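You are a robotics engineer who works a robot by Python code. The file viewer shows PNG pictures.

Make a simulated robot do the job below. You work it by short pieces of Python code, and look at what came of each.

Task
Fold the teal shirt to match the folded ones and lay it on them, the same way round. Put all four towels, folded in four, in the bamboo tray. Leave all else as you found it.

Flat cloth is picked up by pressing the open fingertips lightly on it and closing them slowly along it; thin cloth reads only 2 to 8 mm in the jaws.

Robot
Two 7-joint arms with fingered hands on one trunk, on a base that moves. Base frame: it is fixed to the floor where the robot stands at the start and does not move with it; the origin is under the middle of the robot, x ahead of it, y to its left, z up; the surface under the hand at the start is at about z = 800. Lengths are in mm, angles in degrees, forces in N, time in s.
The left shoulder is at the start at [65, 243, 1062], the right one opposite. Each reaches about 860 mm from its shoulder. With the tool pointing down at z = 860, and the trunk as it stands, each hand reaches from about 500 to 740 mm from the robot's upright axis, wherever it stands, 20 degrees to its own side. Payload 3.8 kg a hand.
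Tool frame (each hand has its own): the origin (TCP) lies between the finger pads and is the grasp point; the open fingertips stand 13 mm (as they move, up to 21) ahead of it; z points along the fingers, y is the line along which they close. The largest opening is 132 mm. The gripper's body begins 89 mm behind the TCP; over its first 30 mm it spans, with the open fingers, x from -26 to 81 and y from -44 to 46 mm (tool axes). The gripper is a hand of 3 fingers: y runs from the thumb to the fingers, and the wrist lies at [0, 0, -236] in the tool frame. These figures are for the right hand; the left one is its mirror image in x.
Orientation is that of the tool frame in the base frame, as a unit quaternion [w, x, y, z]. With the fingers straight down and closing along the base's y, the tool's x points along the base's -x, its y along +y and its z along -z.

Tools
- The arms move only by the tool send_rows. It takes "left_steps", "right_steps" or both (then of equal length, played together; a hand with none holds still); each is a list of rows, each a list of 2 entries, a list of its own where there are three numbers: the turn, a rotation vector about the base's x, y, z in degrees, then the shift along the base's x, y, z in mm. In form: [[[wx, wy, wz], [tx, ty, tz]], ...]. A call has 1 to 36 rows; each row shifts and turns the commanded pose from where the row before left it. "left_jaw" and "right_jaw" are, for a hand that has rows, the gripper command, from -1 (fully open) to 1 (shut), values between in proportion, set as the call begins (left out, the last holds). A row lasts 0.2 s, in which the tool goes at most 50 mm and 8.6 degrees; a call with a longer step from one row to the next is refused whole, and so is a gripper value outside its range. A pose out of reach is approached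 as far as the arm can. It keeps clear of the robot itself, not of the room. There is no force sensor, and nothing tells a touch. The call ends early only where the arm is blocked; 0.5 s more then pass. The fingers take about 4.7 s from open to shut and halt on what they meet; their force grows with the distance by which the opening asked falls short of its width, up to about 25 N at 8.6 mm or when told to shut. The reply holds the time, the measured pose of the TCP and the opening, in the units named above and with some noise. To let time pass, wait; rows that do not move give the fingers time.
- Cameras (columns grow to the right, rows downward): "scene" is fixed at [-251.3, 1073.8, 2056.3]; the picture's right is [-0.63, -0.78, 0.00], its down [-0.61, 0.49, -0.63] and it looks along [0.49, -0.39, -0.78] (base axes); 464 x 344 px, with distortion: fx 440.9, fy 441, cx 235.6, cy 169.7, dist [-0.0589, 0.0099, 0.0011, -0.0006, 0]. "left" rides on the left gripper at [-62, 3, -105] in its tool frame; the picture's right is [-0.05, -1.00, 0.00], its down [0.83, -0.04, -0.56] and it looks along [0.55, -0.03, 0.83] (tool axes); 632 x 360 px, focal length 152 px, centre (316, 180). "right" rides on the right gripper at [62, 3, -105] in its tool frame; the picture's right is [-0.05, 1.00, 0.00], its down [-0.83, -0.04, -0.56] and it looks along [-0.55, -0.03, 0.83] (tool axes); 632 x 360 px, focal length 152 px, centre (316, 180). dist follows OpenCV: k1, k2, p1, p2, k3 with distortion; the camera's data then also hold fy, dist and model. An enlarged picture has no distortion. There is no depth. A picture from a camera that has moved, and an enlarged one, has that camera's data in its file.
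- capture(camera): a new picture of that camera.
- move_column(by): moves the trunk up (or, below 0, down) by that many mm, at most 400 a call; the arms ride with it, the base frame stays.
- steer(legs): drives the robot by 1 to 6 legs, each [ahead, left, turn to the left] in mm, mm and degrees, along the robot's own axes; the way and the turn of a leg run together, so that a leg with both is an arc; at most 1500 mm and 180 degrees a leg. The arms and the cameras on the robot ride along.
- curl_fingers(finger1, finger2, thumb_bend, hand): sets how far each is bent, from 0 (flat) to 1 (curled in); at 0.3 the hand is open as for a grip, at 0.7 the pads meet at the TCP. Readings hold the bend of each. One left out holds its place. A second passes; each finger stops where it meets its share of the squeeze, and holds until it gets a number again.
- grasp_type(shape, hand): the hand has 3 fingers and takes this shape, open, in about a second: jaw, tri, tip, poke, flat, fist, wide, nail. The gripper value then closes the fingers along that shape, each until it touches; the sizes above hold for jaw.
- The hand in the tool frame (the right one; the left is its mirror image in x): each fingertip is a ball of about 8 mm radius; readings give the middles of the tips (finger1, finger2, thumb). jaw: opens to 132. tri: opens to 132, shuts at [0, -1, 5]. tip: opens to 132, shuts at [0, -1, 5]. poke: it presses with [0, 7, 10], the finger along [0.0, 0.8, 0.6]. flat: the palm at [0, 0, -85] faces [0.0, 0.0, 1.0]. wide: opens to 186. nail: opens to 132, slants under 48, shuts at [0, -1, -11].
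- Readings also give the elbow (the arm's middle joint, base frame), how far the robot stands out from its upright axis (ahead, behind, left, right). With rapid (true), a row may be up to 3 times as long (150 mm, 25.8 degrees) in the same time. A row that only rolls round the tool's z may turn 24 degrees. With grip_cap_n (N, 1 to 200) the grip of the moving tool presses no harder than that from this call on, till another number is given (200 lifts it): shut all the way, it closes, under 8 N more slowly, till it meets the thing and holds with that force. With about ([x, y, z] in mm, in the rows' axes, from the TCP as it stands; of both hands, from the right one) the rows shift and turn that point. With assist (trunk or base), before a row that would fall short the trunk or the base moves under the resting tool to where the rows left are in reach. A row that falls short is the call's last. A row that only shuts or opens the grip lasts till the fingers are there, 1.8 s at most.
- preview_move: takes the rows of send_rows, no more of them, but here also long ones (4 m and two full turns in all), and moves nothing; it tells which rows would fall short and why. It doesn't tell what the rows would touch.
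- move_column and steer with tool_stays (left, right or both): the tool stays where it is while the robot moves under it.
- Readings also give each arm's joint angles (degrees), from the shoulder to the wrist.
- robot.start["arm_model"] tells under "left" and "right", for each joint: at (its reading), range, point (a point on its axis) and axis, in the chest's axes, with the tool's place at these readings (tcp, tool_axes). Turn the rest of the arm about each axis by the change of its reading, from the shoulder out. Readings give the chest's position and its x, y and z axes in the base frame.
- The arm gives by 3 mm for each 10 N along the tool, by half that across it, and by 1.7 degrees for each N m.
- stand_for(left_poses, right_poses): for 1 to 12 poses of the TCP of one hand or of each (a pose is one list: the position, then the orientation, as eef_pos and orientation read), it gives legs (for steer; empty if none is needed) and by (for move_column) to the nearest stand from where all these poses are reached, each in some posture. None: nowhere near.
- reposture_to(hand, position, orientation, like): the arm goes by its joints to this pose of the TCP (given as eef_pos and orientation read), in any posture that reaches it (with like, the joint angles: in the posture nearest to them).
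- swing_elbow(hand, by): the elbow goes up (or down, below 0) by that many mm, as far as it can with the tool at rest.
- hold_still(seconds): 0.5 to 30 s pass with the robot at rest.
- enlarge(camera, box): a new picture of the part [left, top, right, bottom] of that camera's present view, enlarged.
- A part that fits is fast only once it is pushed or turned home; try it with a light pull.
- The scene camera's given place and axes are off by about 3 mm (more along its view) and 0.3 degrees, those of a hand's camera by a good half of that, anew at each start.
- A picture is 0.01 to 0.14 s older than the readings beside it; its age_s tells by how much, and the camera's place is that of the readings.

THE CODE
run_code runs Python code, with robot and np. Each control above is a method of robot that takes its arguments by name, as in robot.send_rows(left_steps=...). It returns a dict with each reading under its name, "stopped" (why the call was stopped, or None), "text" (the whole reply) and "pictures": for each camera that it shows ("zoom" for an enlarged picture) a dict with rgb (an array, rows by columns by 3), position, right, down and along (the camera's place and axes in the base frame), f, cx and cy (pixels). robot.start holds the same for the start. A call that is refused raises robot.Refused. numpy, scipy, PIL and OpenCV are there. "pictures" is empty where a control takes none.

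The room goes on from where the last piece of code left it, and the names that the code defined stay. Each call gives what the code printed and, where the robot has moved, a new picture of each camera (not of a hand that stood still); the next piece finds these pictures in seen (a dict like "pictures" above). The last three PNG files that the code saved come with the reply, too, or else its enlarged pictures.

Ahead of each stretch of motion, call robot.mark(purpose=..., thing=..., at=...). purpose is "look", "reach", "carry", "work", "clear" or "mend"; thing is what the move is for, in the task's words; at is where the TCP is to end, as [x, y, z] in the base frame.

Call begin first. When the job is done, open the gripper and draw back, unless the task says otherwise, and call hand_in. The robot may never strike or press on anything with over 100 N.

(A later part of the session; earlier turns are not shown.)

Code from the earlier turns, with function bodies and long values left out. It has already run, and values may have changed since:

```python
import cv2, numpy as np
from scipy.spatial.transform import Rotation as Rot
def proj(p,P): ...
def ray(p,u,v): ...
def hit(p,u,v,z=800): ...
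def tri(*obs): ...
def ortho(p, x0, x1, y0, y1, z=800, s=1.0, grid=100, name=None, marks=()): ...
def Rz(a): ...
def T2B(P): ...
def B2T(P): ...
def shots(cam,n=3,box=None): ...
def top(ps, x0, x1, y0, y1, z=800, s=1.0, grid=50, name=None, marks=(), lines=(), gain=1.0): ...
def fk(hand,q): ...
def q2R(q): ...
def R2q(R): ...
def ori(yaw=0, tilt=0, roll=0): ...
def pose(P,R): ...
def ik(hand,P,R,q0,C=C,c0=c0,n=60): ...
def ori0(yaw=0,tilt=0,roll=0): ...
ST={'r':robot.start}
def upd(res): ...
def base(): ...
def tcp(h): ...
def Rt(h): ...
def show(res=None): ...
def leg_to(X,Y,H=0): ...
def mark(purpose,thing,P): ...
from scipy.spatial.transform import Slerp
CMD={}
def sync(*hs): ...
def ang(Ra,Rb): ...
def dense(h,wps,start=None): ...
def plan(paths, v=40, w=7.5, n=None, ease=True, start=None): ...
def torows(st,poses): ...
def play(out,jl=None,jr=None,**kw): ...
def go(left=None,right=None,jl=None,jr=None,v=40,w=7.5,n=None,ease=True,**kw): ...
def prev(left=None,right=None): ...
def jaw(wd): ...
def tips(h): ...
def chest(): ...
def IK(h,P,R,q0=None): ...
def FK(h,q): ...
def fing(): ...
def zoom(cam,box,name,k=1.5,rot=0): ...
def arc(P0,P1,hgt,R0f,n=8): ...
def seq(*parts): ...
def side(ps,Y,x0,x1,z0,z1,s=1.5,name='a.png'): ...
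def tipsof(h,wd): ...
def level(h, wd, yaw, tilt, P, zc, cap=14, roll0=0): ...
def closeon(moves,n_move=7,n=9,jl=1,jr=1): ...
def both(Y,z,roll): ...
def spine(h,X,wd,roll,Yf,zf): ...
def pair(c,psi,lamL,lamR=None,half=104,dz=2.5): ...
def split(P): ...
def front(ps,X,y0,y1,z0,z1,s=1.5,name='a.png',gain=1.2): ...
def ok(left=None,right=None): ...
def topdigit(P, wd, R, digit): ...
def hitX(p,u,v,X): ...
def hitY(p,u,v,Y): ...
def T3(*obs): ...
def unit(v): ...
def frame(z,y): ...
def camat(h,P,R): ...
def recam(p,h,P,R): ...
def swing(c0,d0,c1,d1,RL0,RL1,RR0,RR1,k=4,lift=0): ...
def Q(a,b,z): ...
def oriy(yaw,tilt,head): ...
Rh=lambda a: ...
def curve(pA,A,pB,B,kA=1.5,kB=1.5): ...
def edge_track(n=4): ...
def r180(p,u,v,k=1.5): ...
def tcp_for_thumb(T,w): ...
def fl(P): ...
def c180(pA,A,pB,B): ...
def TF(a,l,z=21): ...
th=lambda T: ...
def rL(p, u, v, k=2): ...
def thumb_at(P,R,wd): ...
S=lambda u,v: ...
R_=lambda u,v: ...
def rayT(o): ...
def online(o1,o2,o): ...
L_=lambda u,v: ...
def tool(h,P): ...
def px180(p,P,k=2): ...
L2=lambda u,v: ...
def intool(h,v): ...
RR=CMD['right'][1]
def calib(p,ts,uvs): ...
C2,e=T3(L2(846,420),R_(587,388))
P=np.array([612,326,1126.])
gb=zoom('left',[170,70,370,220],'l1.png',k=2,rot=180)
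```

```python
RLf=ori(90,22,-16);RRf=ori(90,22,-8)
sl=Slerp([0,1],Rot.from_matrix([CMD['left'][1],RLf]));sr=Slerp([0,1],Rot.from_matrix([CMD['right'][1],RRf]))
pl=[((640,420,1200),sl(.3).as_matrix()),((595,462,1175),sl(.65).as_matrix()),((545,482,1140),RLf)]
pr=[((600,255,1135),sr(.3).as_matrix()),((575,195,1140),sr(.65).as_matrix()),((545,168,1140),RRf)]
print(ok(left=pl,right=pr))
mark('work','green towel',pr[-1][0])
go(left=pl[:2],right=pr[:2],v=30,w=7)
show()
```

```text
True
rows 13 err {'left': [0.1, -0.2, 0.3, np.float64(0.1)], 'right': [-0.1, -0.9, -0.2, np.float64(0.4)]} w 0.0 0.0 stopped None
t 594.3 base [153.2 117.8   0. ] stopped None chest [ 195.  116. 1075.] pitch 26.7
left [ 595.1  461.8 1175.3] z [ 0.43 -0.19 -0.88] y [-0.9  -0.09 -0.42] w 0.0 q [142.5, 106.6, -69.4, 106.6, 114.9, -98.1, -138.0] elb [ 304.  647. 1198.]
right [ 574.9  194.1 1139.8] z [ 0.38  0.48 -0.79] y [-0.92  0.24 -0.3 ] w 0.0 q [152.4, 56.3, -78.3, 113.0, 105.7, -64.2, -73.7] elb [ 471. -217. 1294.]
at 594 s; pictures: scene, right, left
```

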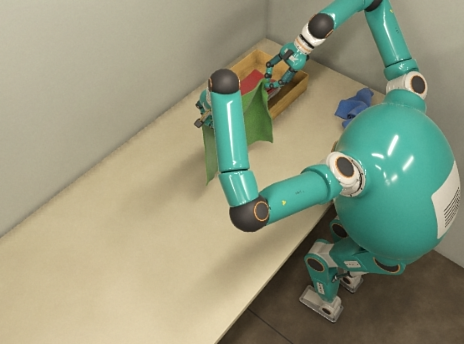

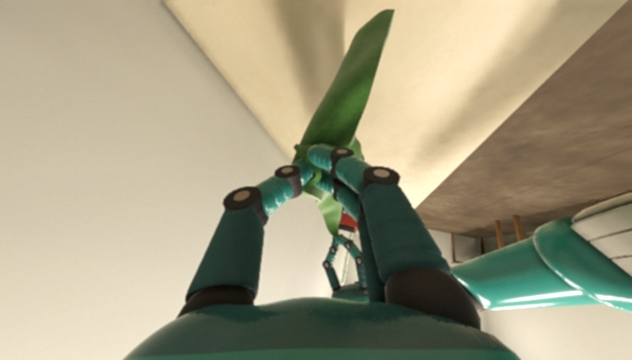

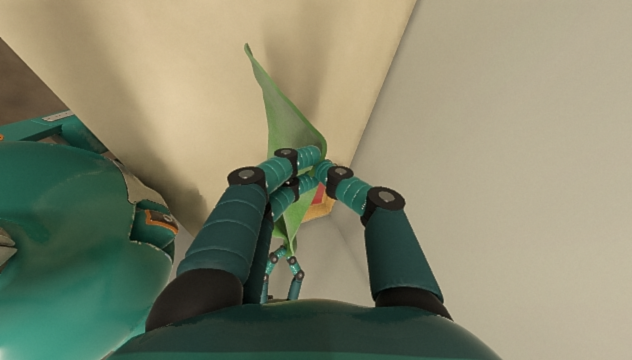

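```python
pl=[((535,480,1110),RLf)];pr=[((535,164,1110),RRf)]
if ok(left=pl,right=pr): go(left=pl,right=pr,v=25,w=7)
show()
ga=zoom('scene',[150,60,320,230],'s1.png',k=2)
gb=zoom('left',[136,0,496,300],'l1.png',k=2,rot=180)
gc=zoom('right',[136,0,496,300],'r1.png',k=2,rot=180)
```

```text
rows 8 err {'left': [-0.0, -0.1, 0.3, np.float64(0.2)], 'right': [-0.6, -1.0, 0.6, np.float64(0.3)]} w 0.0 0.0 stopped None
t 599.0 base [153.2 117.8   0. ] stopped None chest [ 194.  116. 1075.] pitch 26.7
left [ 535.   479.9 1110.3] z [ 0.37 -0.26 -0.89] y [-0.93 -0.11 -0.36] w 0.0 q [139.0, 122.4, -73.0, 119.4, 121.6, -92.2, -141.8] elb [ 225.  664. 1163.]
right [ 534.4  163.  1110.6] z [ 0.37 -0.13 -0.92] y [-0.93 -0.05 -0.37] w 0.0 q [155.4, 36.1, -75.5, 101.2, 110.9, -101.6, -82.6] elb [ 482. -103. 1307.]
at 601 s; pictures: scene, right, left, s1.png, l1.png, r1.png
```

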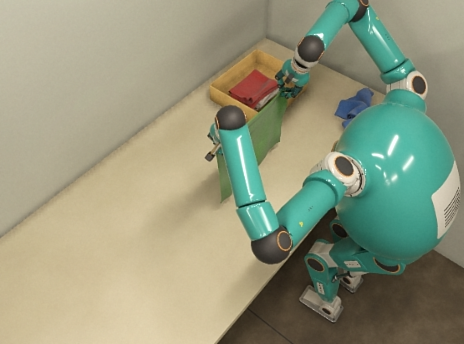

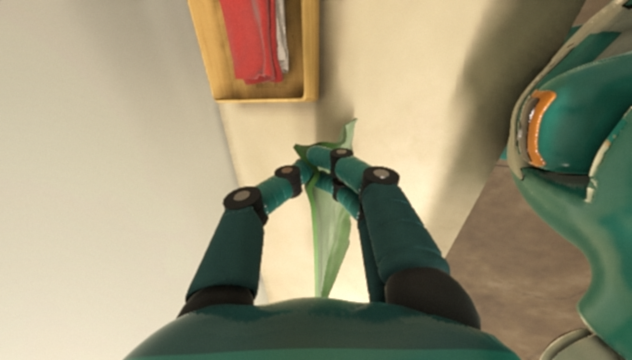

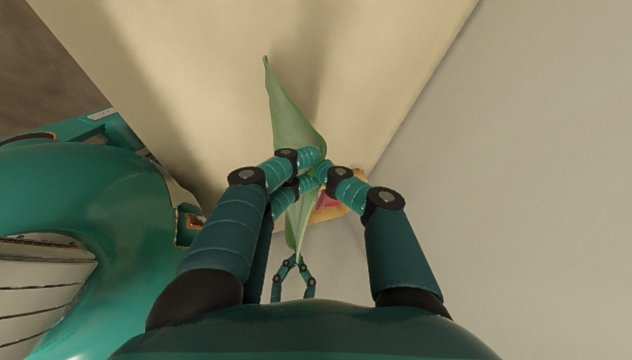

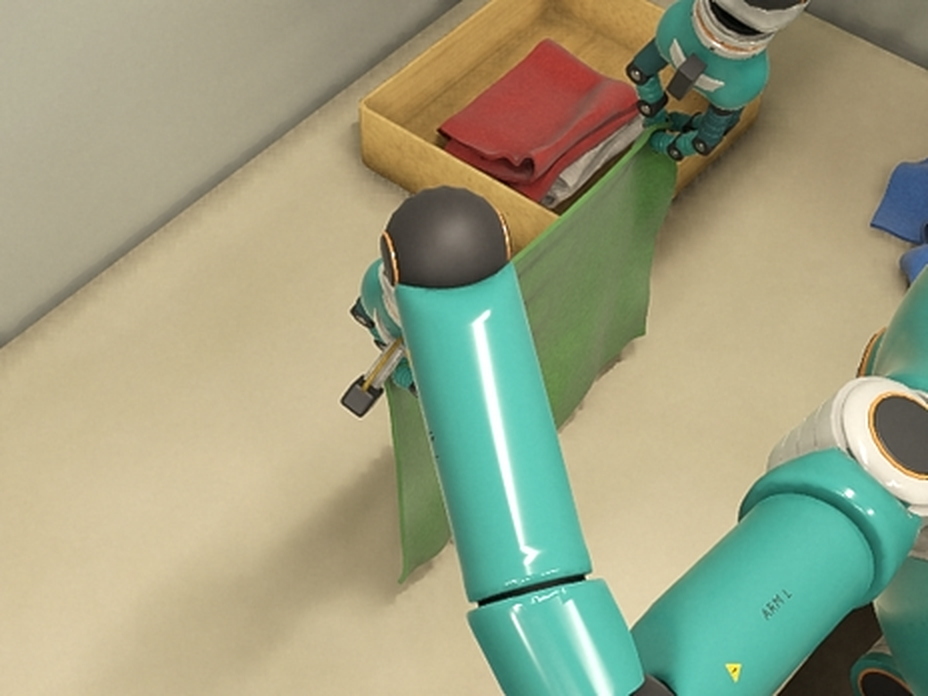

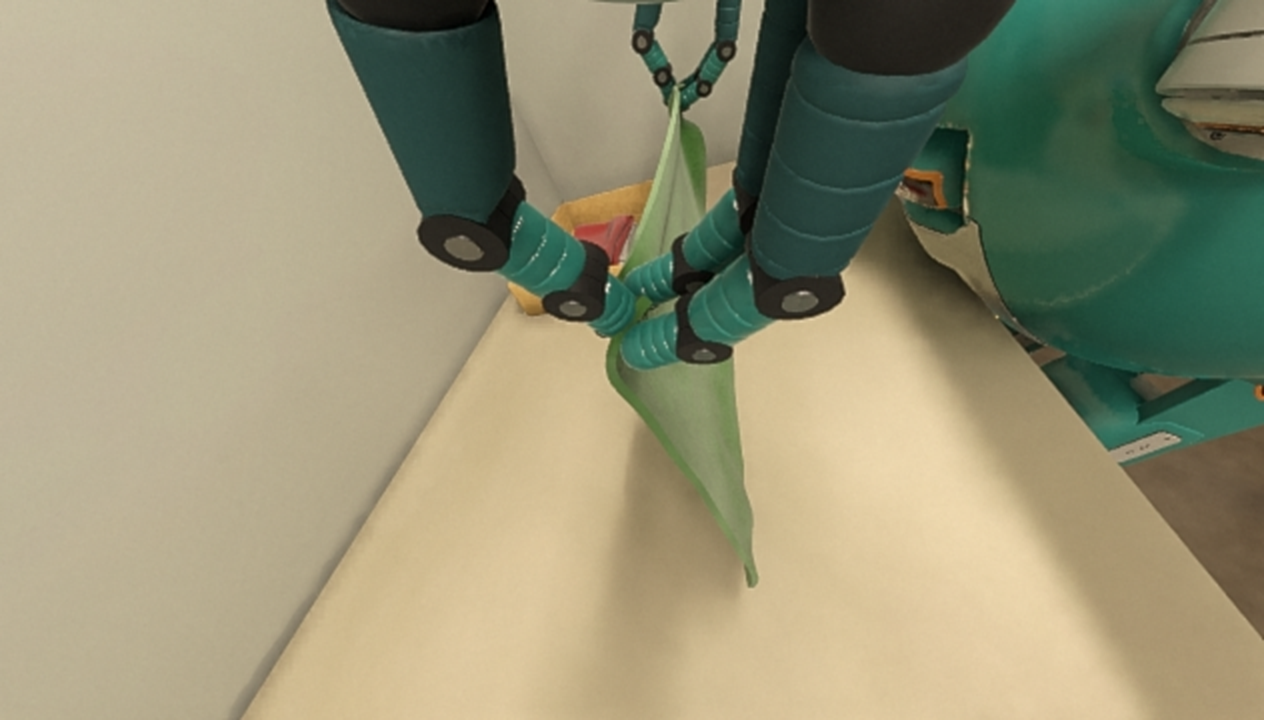

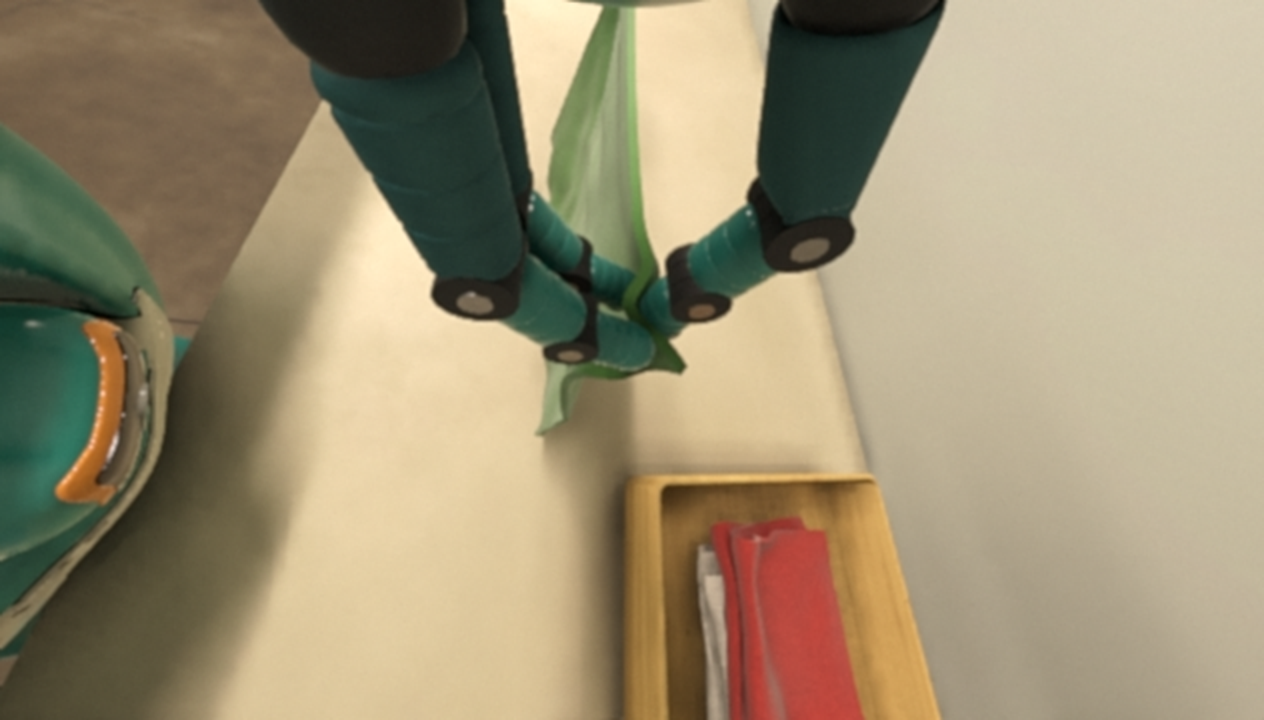

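```python
print('C3',T3(S(401,583),L_(752,585)))
print('C4',T3(S(644,335),R_(538,433)))
print('C2',R_(683,370)[1:],tool('right',hit(*R_(683,370),1100)))
```

```text
C3 (array([532.2, 501.7, 867.4]), array([0.1, 0.1]))
C4 (array([547.9, 144.1, 848. ]), array([0., 0.]))
C2 (289.5, 174.0) [-95.3  15.4  -8.8]
at 601 s; pictures: none, as the robot has not moved
```

```python
def both(X,z,tilt,dzl=-4): return ((X,480,z+dzl),ori(90,tilt,-16)),((X,164,z),ori(90,tilt,-8))
W=[both(545,1062,20),both(590,1020,14),both(665,962,8),both(735,910,4)]
pl=[w[0] for w in W];pr=[w[1] for w in W]
mark('work','green towel',pr[-1][0])
if ok(left=pl,right=pr): go(left=pl,right=pr,v=24,w=7)
show()
ga=zoom('scene',[150,60,320,230],'s1.png',k=2)
gb=zoom('left',[0,0,632,360],'l1.png',k=2,rot=180)
gc=zoom('right',[0,0,632,360],'r1.png',k=2,rot=180)
```

```text
rows 15 err {'left': [-0.5, -0.5, 0.6, np.float64(0.5)], 'right': [-0.8, -1.4, -0.8, np.float64(0.6)]} w 0.0 0.0 stopped None
t 604.3 base [153.2 117.8   0. ] stopped None chest [ 194.  116. 1075.] pitch 26.7
left [734.5 479.5 906.6] z [ 0.08 -0.28 -0.96] y [-1.   -0.02 -0.07] w 0.0 q [117.8, 85.4, -93.8, 79.1, 120.3, -74.8, -164.6] elb [ 425.  606. 1158.]
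right [734.2 162.6 909.2] z [ 0.06 -0.13 -0.99] y [-1.   -0.   -0.06] w 0.0 q [128.9, 22.1, -86.7, 57.0, 99.5, -92.3, -118.4] elb [ 553.  -54. 1149.]
at 604 s; pictures: scene, right, left, s1.png, l1.png, r1.png
```

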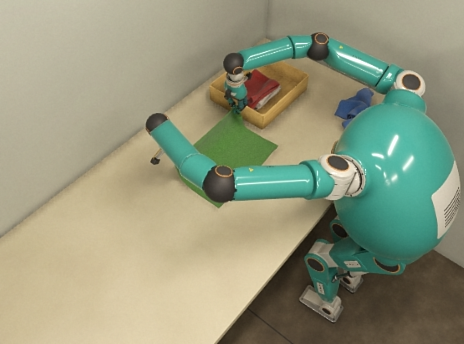

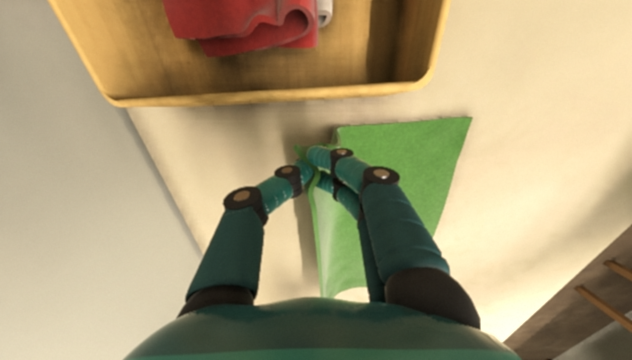

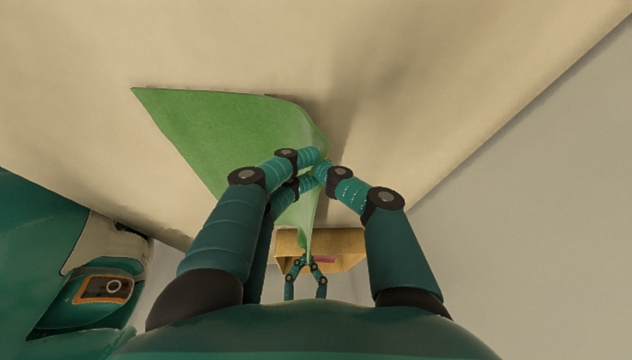

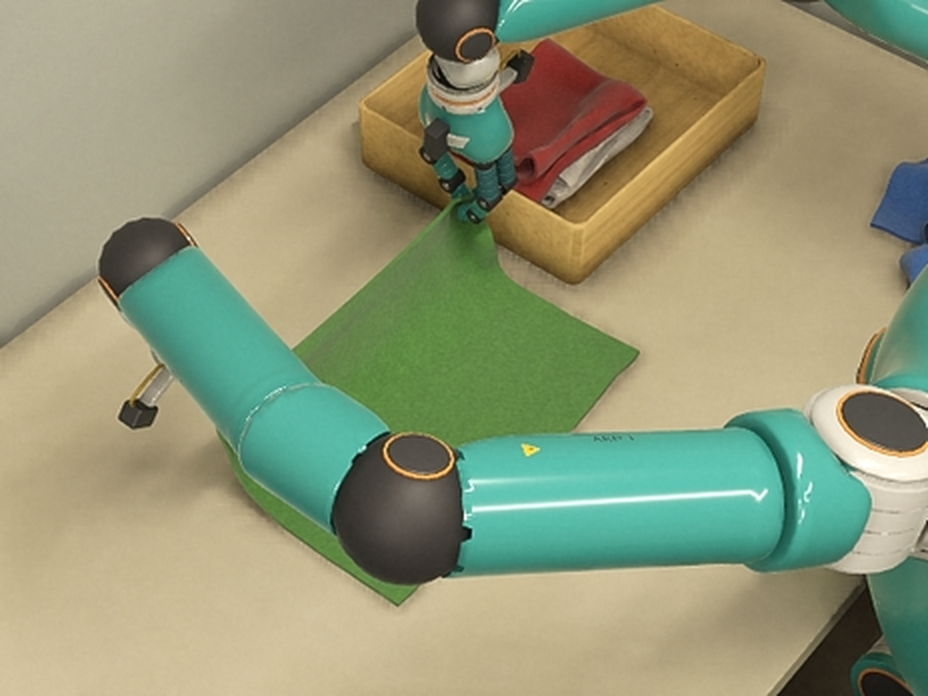

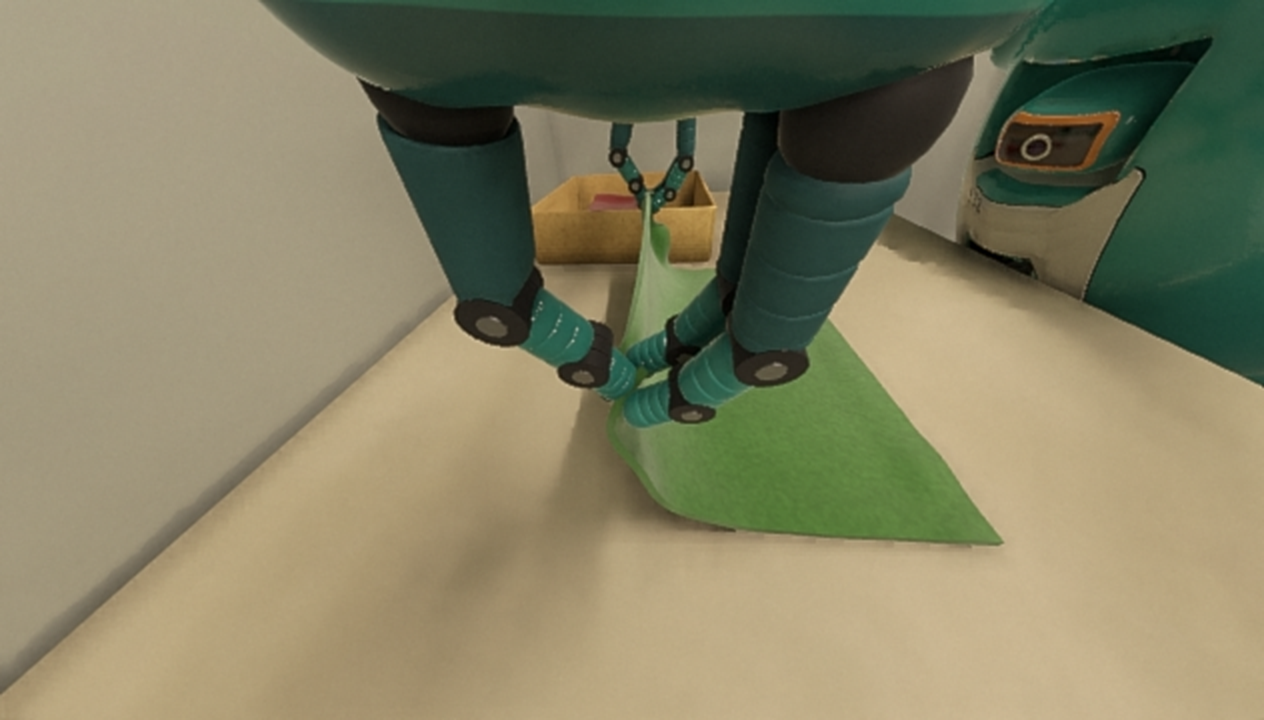

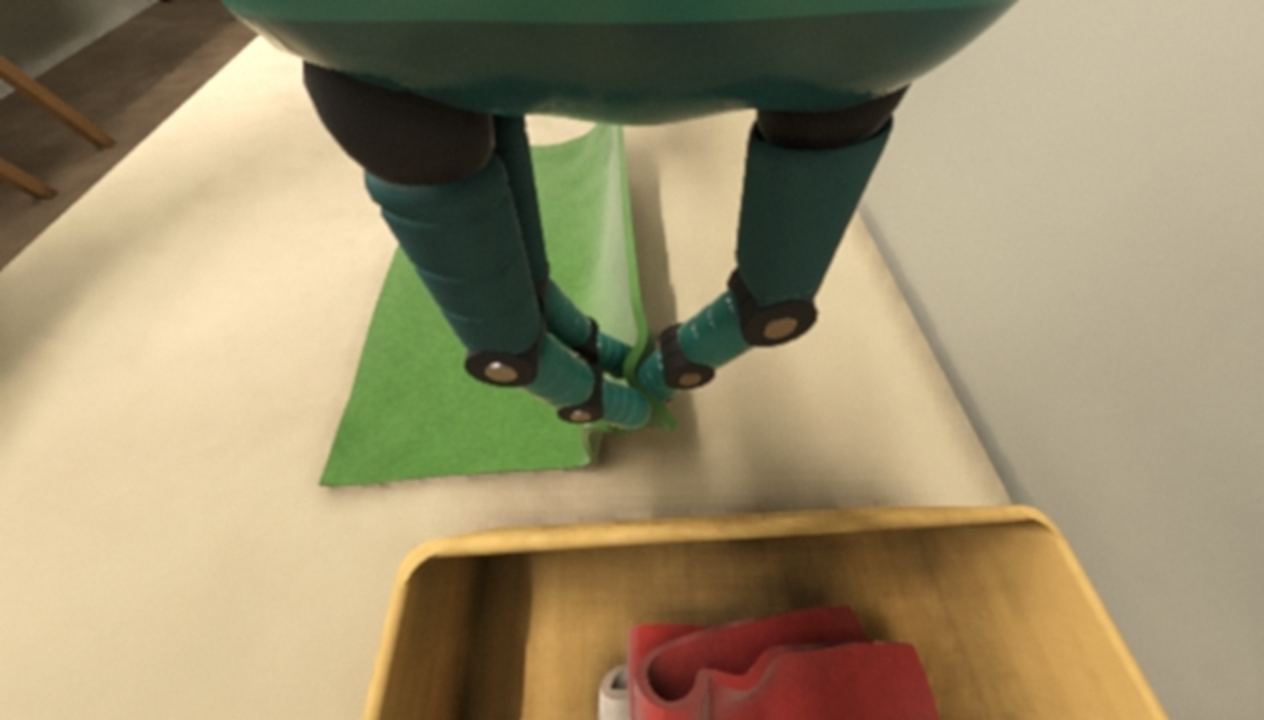

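```python
print(B2T(hit(*L_(1002,543),803)),B2T(hit(*S(399,604),803)),B2T(hit(*L_(740,530),803)))
print(B2T(hit(*R_(320,485),803)),B2T(hit(*S(639,353),803)),B2T(hit(*R_(585,466),803)))
print('C2 tip',T3(R_(678,428),S(478,196)))
```

```text
[544.90956804 494.56254081 803.        ] [549.90690845 486.43459234 803.        ] [677.24312542 495.30978597 803.        ]
[545.83990114 136.64149121 803.        ] [559.56415222 129.98166399 803.        ] [709.51760702 141.63405336 803.        ]
C2 tip (array([749.2, 141.6, 900.5]), array([3.6, 3.6]))
at 604 s; pictures: none, as the robot has not moved
```

```python
W=[both(695,912,10),both(635,880,20),both(582,837,26,-3)]
pl=[w[0] for w in W];pr=[w[1] for w in W]
mark('work','green towel',pr[-1][0])
if ok(left=pl,right=pr): go(left=pl,right=pr,v=20,w=7)
show();fing()
ga=zoom('scene',[150,80,310,230],'s1.png',k=2)
gb=zoom('left',[116,0,516,260],'l1.png',k=2,rot=180)
gc=zoom('right',[116,0,516,260],'r1.png',k=2,rot=180)
```

```text
rows 11 err {'left': [-0.3, -0.3, 0.8, np.float64(0.3)], 'right': [-0.3, -0.5, 0.1, np.float64(0.5)]} w 0.0 0.0 stopped None
t 607.1 base [153.2 117.8   0. ] stopped None chest [ 195.  116. 1074.] pitch 26.8
left [581.7 479.7 834.8] z [ 0.44 -0.25 -0.86] y [-0.9  -0.12 -0.42] w 0.0 q [106.9, 120.5, -101.9, 132.4, 87.5, -34.1, -140.7] elb [ 238.  664. 1166.]
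right [581.7 163.5 837.1] z [ 0.43 -0.13 -0.89] y [-0.9  -0.05 -0.43] w 0.0 q [132.0, 25.9, -96.4, 112.7, 76.9, -83.4, -64.5] elb [ 552.  -72. 1166.]
left [[-11.3, 5.3, 5.9], [12.3, 3.9, 6.4], [0.0, -5.6, 4.4]] [0.71, 0.71, 0.7] tipz [824.3 831.1 833.4]
right [[12.0, 2.6, 4.7], [-11.8, 4.8, 6.1], [0.3, -9.0, 6.0]] [0.72, 0.71, 0.7] tipz [833.4 828.  835.6]
at 607 s; pictures: scene, right, left, s1.png, l1.png, r1.png
```

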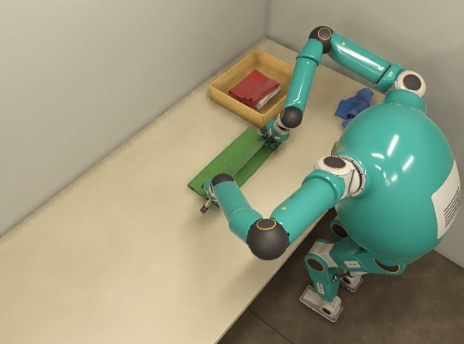

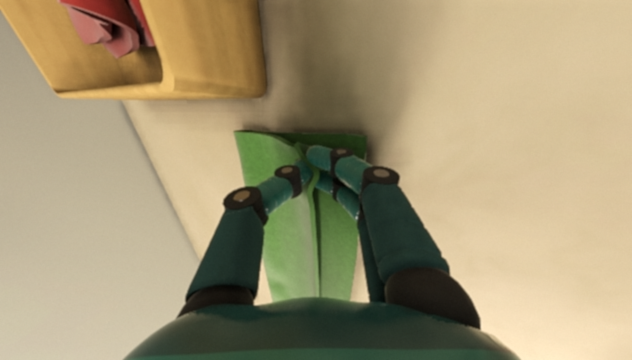

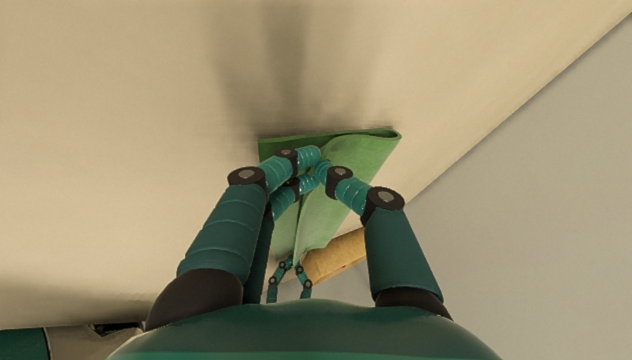

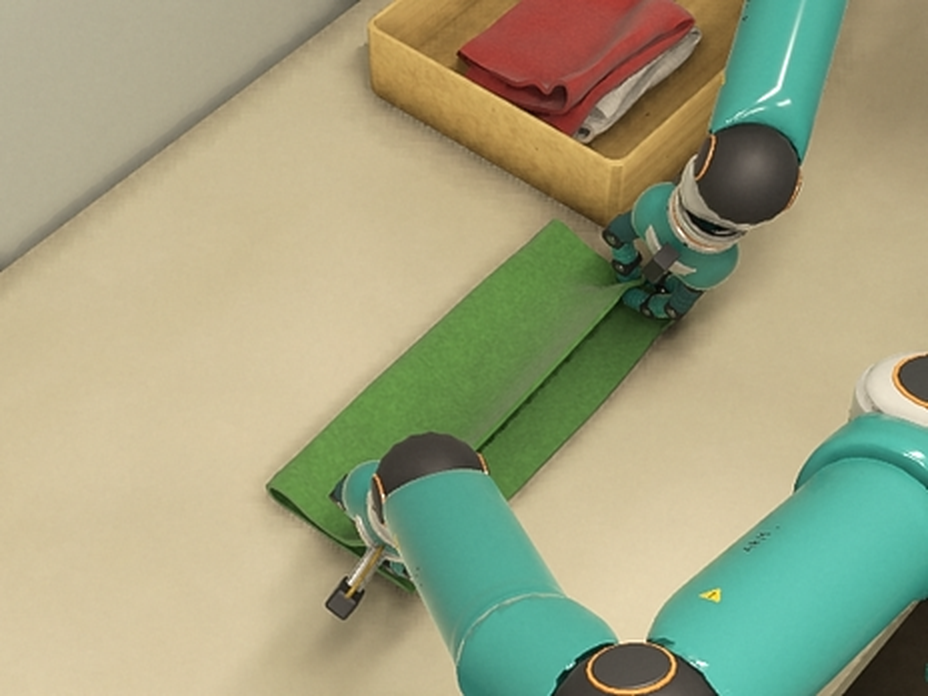

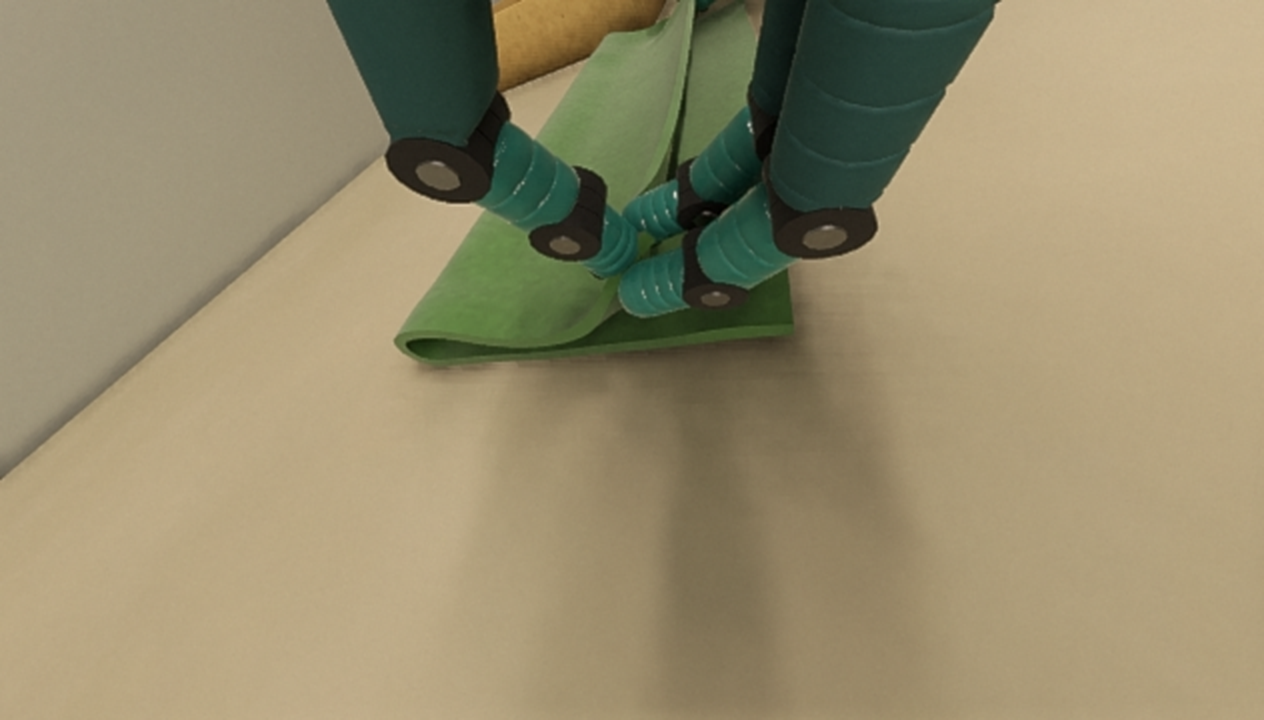

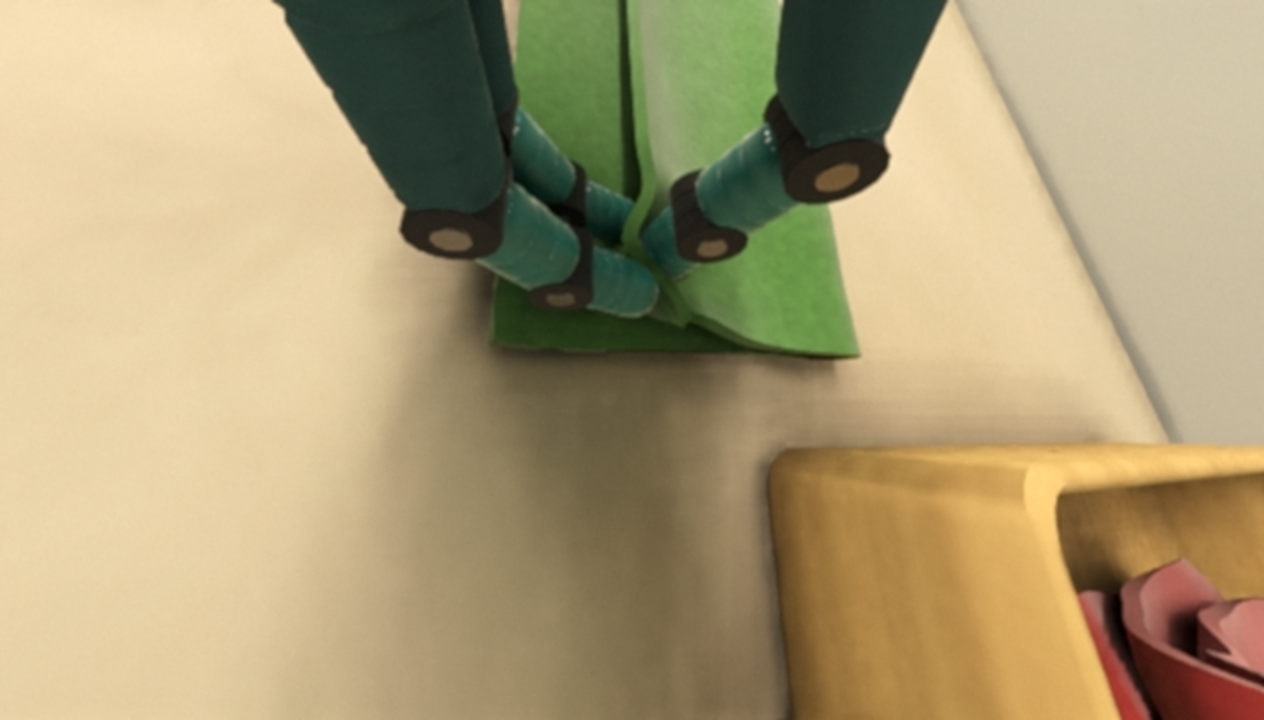

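```python
print('L crease',B2T(hit(*L_(395,343),812)).round(0),'hem',B2T(hit(*L_(794,330),803)).round(0))
print('R crease',B2T(hit(*R_(860,354),810)).round(0),'hem',B2T(hit(*R_(492,343),803)).round(0))
print('scene',[B2T(hit(*S(*uv),z)).round(0).tolist() for uv,z in [((266,488),812),((557,220),812),((400,345),815),((675,322),803),((590,420),803),((550,385),820)]])
print('side 2 upper',B2T(hit(*L_(560,345),812)).round(0),B2T(hit(*R_(760,345),812)).round(0))
```

```text
L crease [699. 485. 812.] hem [543. 492. 803.]
R crease [705. 145. 810.] hem [552. 139. 803.]
scene [[694.0, 490.0, 812.0], [698.0, 126.0, 812.0], [708.0, 318.0, 815.0], [557.0, 149.0, 803.0], [548.0, 275.0, 803.0], [586.0, 278.0, 820.0]]
side 2 upper [613. 495. 812.] [648. 144. 812.]
at 607 s; pictures: none, as the robot has not moved
```

```python
W=[both(560,836,30,-3)]
pl=[w[0] for w in W];pr=[w[1] for w in W]
W2=[both(548,838,30,-3),both(535,850,26,-3)]
pl2=[w[0] for w in W2];pr2=[w[1] for w in W2]
mark('work','green towel',pr[-1][0])
if ok(left=pl+pl2,right=pr+pr2):
    go(left=pl,right=pr,v=10,w=7)
    mark('clear','green towel',pr2[-1][0])
    go(left=pl2,right=pr2,jl=jaw(38),jr=jaw(38),n=7)
show();fing()
ga=zoom('scene',[150,80,310,230],'s1.png',k=2)
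gb=zoom('left',[116,0,516,260],'l1.png',k=2,rot=180)
gc=zoom('right',[116,0,516,260],'r1.png',k=2,rot=180)
```

```text
rows 5 err {'left': [-0.6, -0.6, 0.6, np.float64(0.2)], 'right': [-0.4, -0.7, 0.4, np.float64(0.6)]} w 0.0 0.0 stopped None
rows 7 err {'left': [-0.2, -0.3, 0.3, np.float64(0.2)], 'right': [-0.5, -1.1, -0.2, np.float64(0.5)]} w 38.8 39.7 stopped None
t 610.6 base [153.2 117.8   0. ] stopped None chest [ 195.  116. 1075.] pitch 26.7
left [534.8 479.7 847.3] z [ 0.44 -0.25 -0.86] y [-0.9  -0.12 -0.42] w 38.8 q [107.3, 129.9, -102.2, 140.0, 88.3, -36.0, -143.3] elb [ 184.  656. 1172.]
right [534.5 162.9 849.8] z [ 0.43 -0.12 -0.89] y [-0.9  -0.05 -0.43] w 39.7 q [134.4, 24.1, -94.1, 119.5, 79.5, -86.2, -56.5] elb [ 546.  -59. 1179.]
left [[-12.2, 27.3, 4.9], [12.0, 27.4, 6.5], [0.6, -27.4, 4.2]] [0.58, 0.58, 0.58] tipz [828.2 833.5 855.3]
right [[12.7, 27.3, 5.2], [-11.0, 26.6, 5.0], [0.5, -29.7, 3.9]] [0.58, 0.58, 0.58] tipz [835.1 832.4 859.2]
at 611 s; pictures: scene, right, left, s1.png, l1.png, r1.png
```

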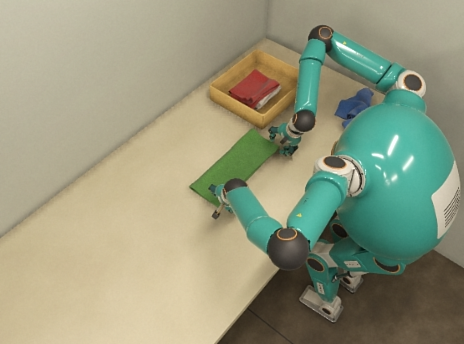

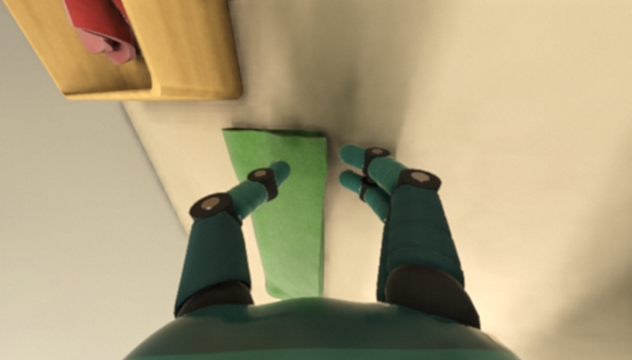

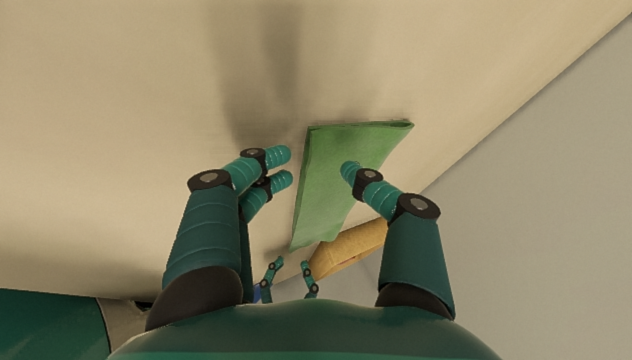

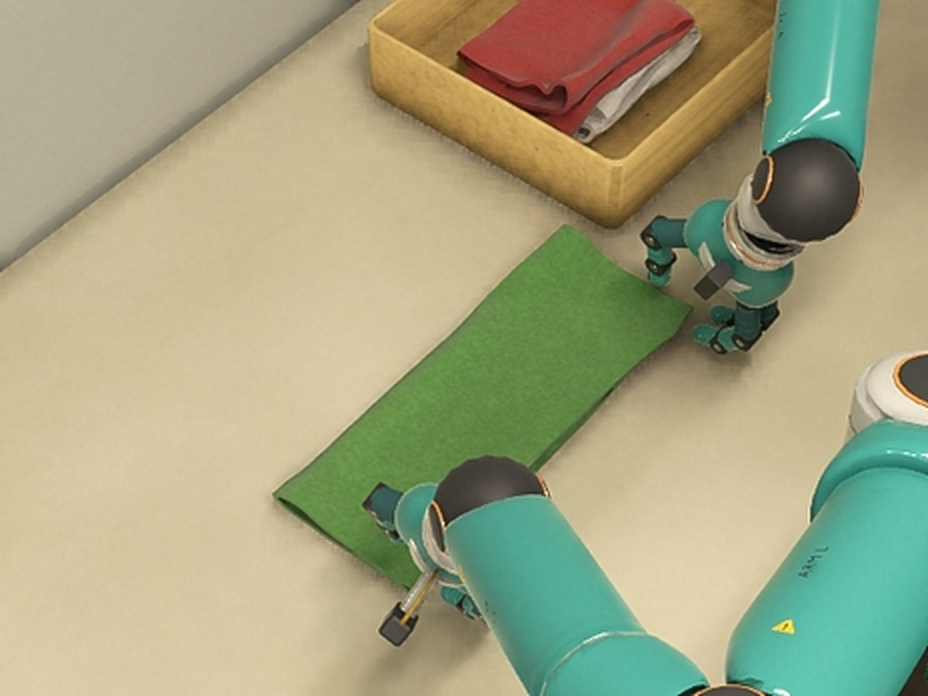

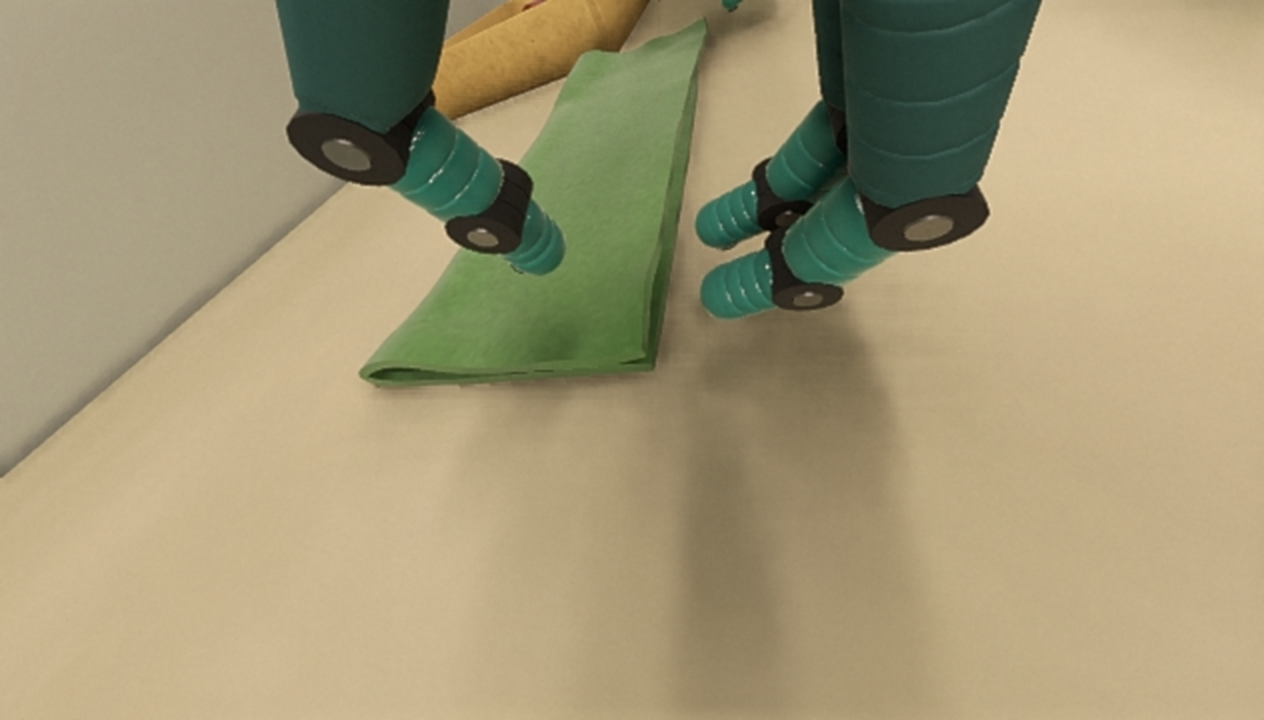

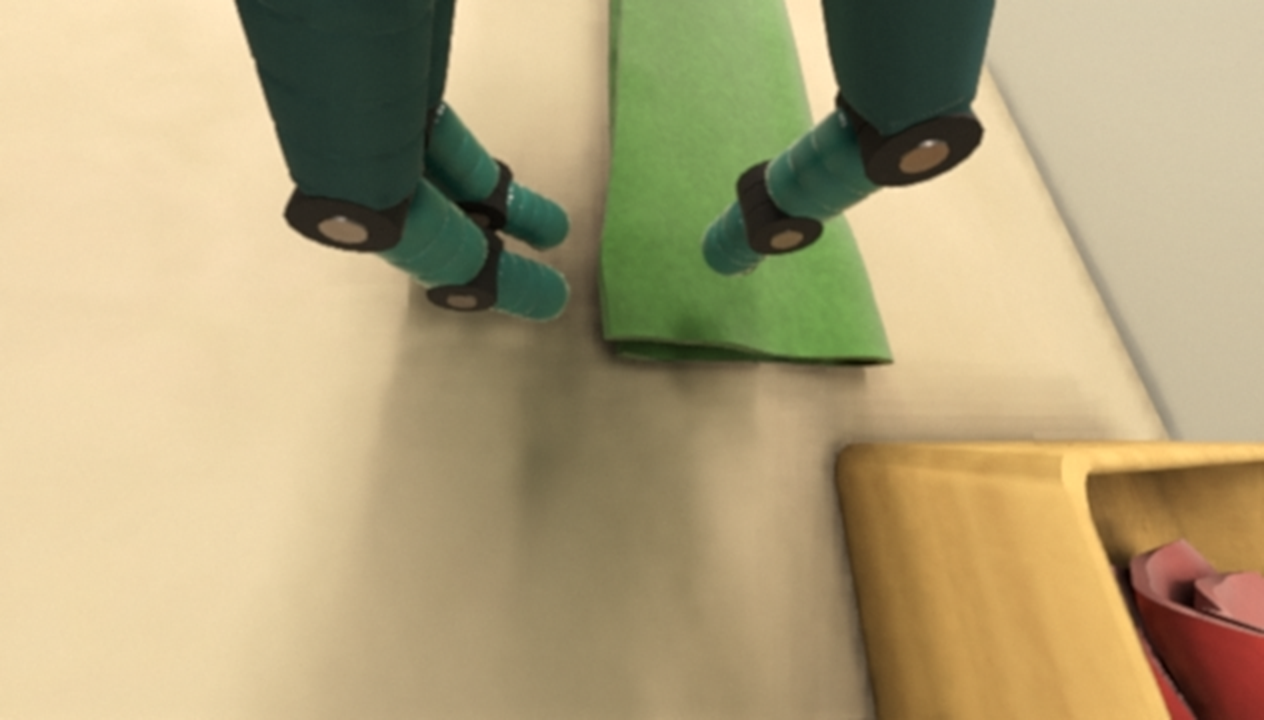

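```python
print([B2T(hit(*L_(*uv),z)).round(0).tolist() for uv,z in [((360,375),812),((655,368),803),((645,357),809)]])
print([B2T(hit(*R_(*uv),z)).round(0).tolist() for uv,z in [((893,360),810),((620,358),803),((605,340),815)]])
p=[((565,215,885),ori(55,14,-3)),((617,310,858),ori(0,0,1))]
print(ok(right=p+[((617,310,819),ori(0,0,1)),((640,290,1040),ori(0,12,4)),((797,-150,1040),ori(0,14,-15)),((797,30,900),ori(0,8,-40))]))
mark('reach','green towel',(617,310,820))
go(right=p,jr=jaw(42),v=35)
show()
gc=zoom('right',[0,0,632,260],'r1.png',k=2,rot=180)
```

```text
[[683.0, 491.0, 812.0], [542.0, 492.0, 803.0], [543.0, 492.0, 809.0]]
[[699.0, 147.0, 810.0], [553.0, 139.0, 803.0], [542.0, 142.0, 815.0]]
True
rows 15 err {'right': [-0.2, -0.7, -0.5, np.float64(0.4)]} w 38.8 43.4 stopped None
t 614.0 base [153.2 117.8   0. ] stopped None chest [ 194.  116. 1075.] pitch 26.7
left [534.9 479.8 847.3] z [ 0.44 -0.25 -0.86] y [-0.9  -0.12 -0.42] w 38.8 q [107.2, 129.8, -102.2, 140.0, 88.2, -35.9, -143.3] elb [ 185.  656. 1173.]
right [616.8 309.3 857.5] z [ 0.    0.02 -1.  ] y [0.   1.   0.02] w 43.4 q [127.1, 8.0, -83.4, 61.3, 100.7, -82.9, -10.2] elb [ 534.   17. 1118.]
at 614 s; pictures: scene, right, r1.png
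```

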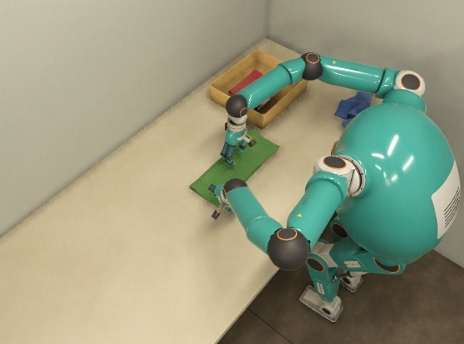

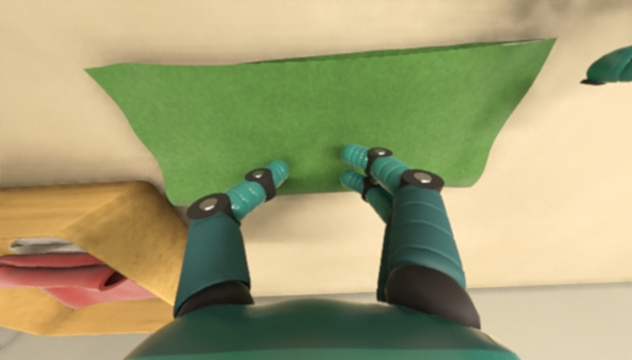

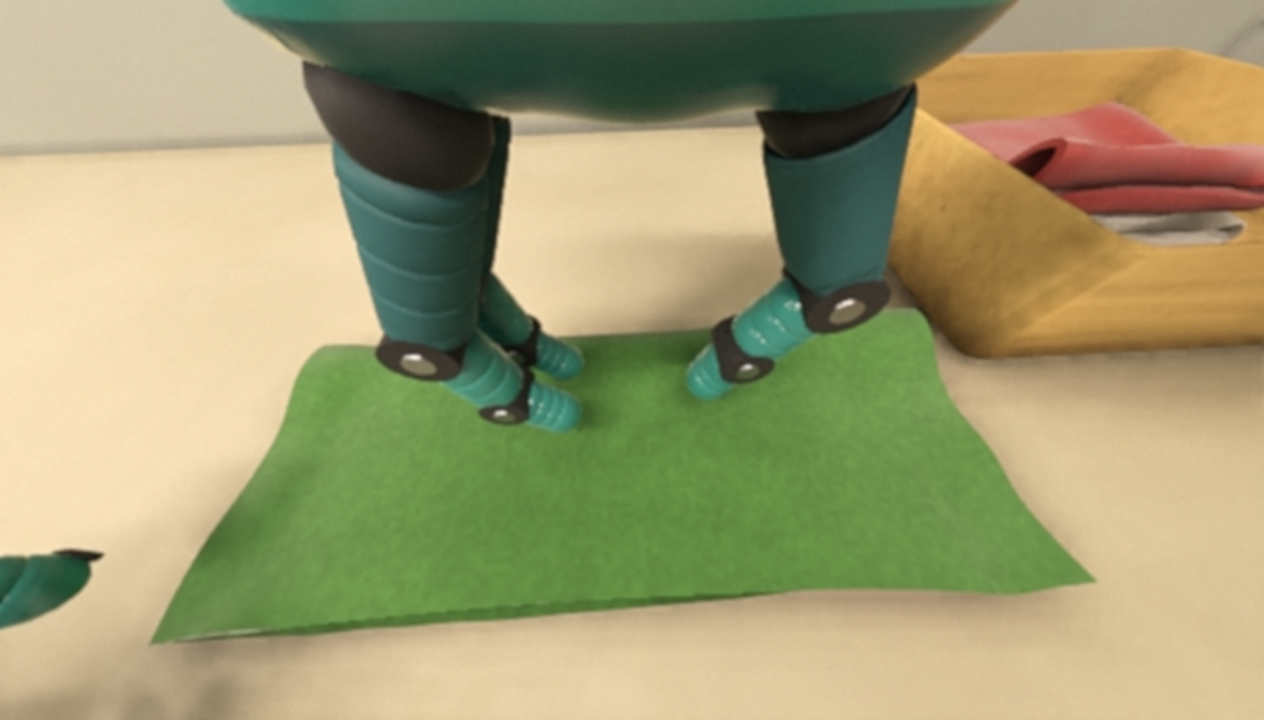

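```python
for uv,z in [((151,643),803),((1096,580),815),((315,348),818),((925,312),818),((630,337),820),((630,607),803),((630,598),809),((250,505),809),((1000,465),809)]: print(uv,B2T(hit(*R_(*uv),z)).round(0))
```

```text
(151, 643) [538. 506. 803.]
(1096, 580) [539. 137. 815.]
(315, 348) [672. 497. 818.]
(925, 312) [672. 126. 818.]
(630, 337) [664. 308. 820.]
(630, 607) [539. 315. 803.]
(630, 598) [542. 315. 809.]
(250, 505) [586. 492. 809.]
(1000, 465) [583. 135. 809.]
at 614 s; pictures: none, as the robot has not moved
```

```python
R0=ori(0,0,1)
go(right=[((613,312,820),R0)],v=14)
fing()
gb=zoom('left',[250,130,430,270],'l1.png',k=2,rot=180)
```

```text
rows 5 err {'right': [0.3, -0.5, 2.1, np.float64(0.4)]} w 38.8 43.7 stopped None
left [[-12.2, 27.3, 4.9], [12.0, 27.4, 6.5], [0.6, -27.4, 4.2]] [0.58, 0.58, 0.58] tipz [828.5 833.8 855.6]
right [[12.2, 29.5, 4.3], [-12.1, 28.5, 5.0], [0.4, -30.9, 4.0]] [0.57, 0.57, 0.56] tipz [818.4 817.8 817.4]
at 615 s; pictures: scene, right, l1.png
```

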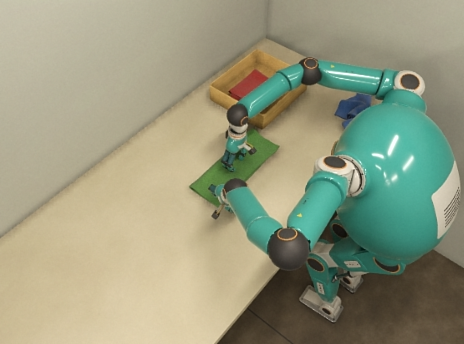

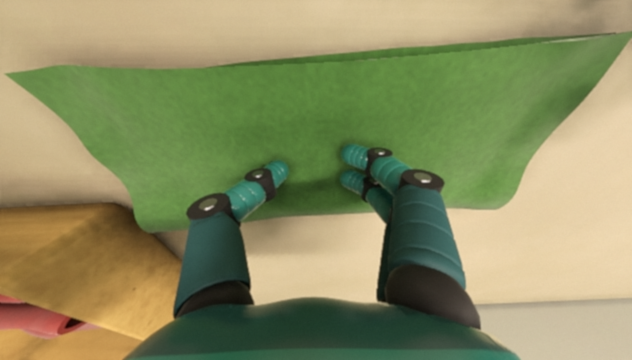

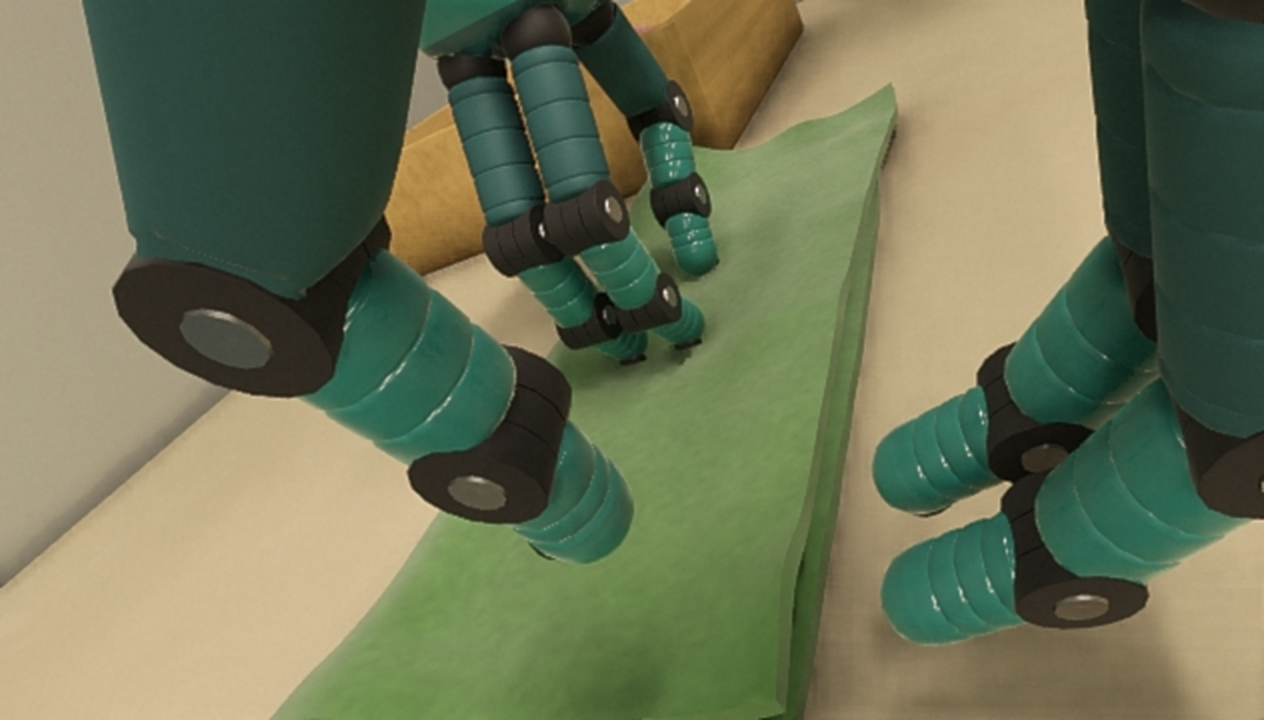

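```python
closeon({'right':((613,312,820),R0)},n_move=1,n=9)
fing()
gb=zoom('left',[250,130,430,270],'l1.png',k=2,rot=180)
gc=zoom('right',[0,0,632,260],'r1.png',k=2,rot=180)
```

```text
rows 9 err {'right': [-0.0, 1.2, 2.9, np.float64(0.7)]} w 38.8 8.1 stopped None
left [[-12.2, 27.3, 4.9], [12.0, 27.4, 6.5], [0.6, -27.4, 4.2]] [0.58, 0.58, 0.58] tipz [828.2 833.5 855.3]
right [[12.4, 10.6, 5.5], [-11.6, 10.1, 6.3], [1.2, -17.9, 4.7]] [0.68, 0.69, 0.65] tipz [817.6 816.9 817.7]
at 618 s; pictures: scene, right, l1.png, r1.png
```

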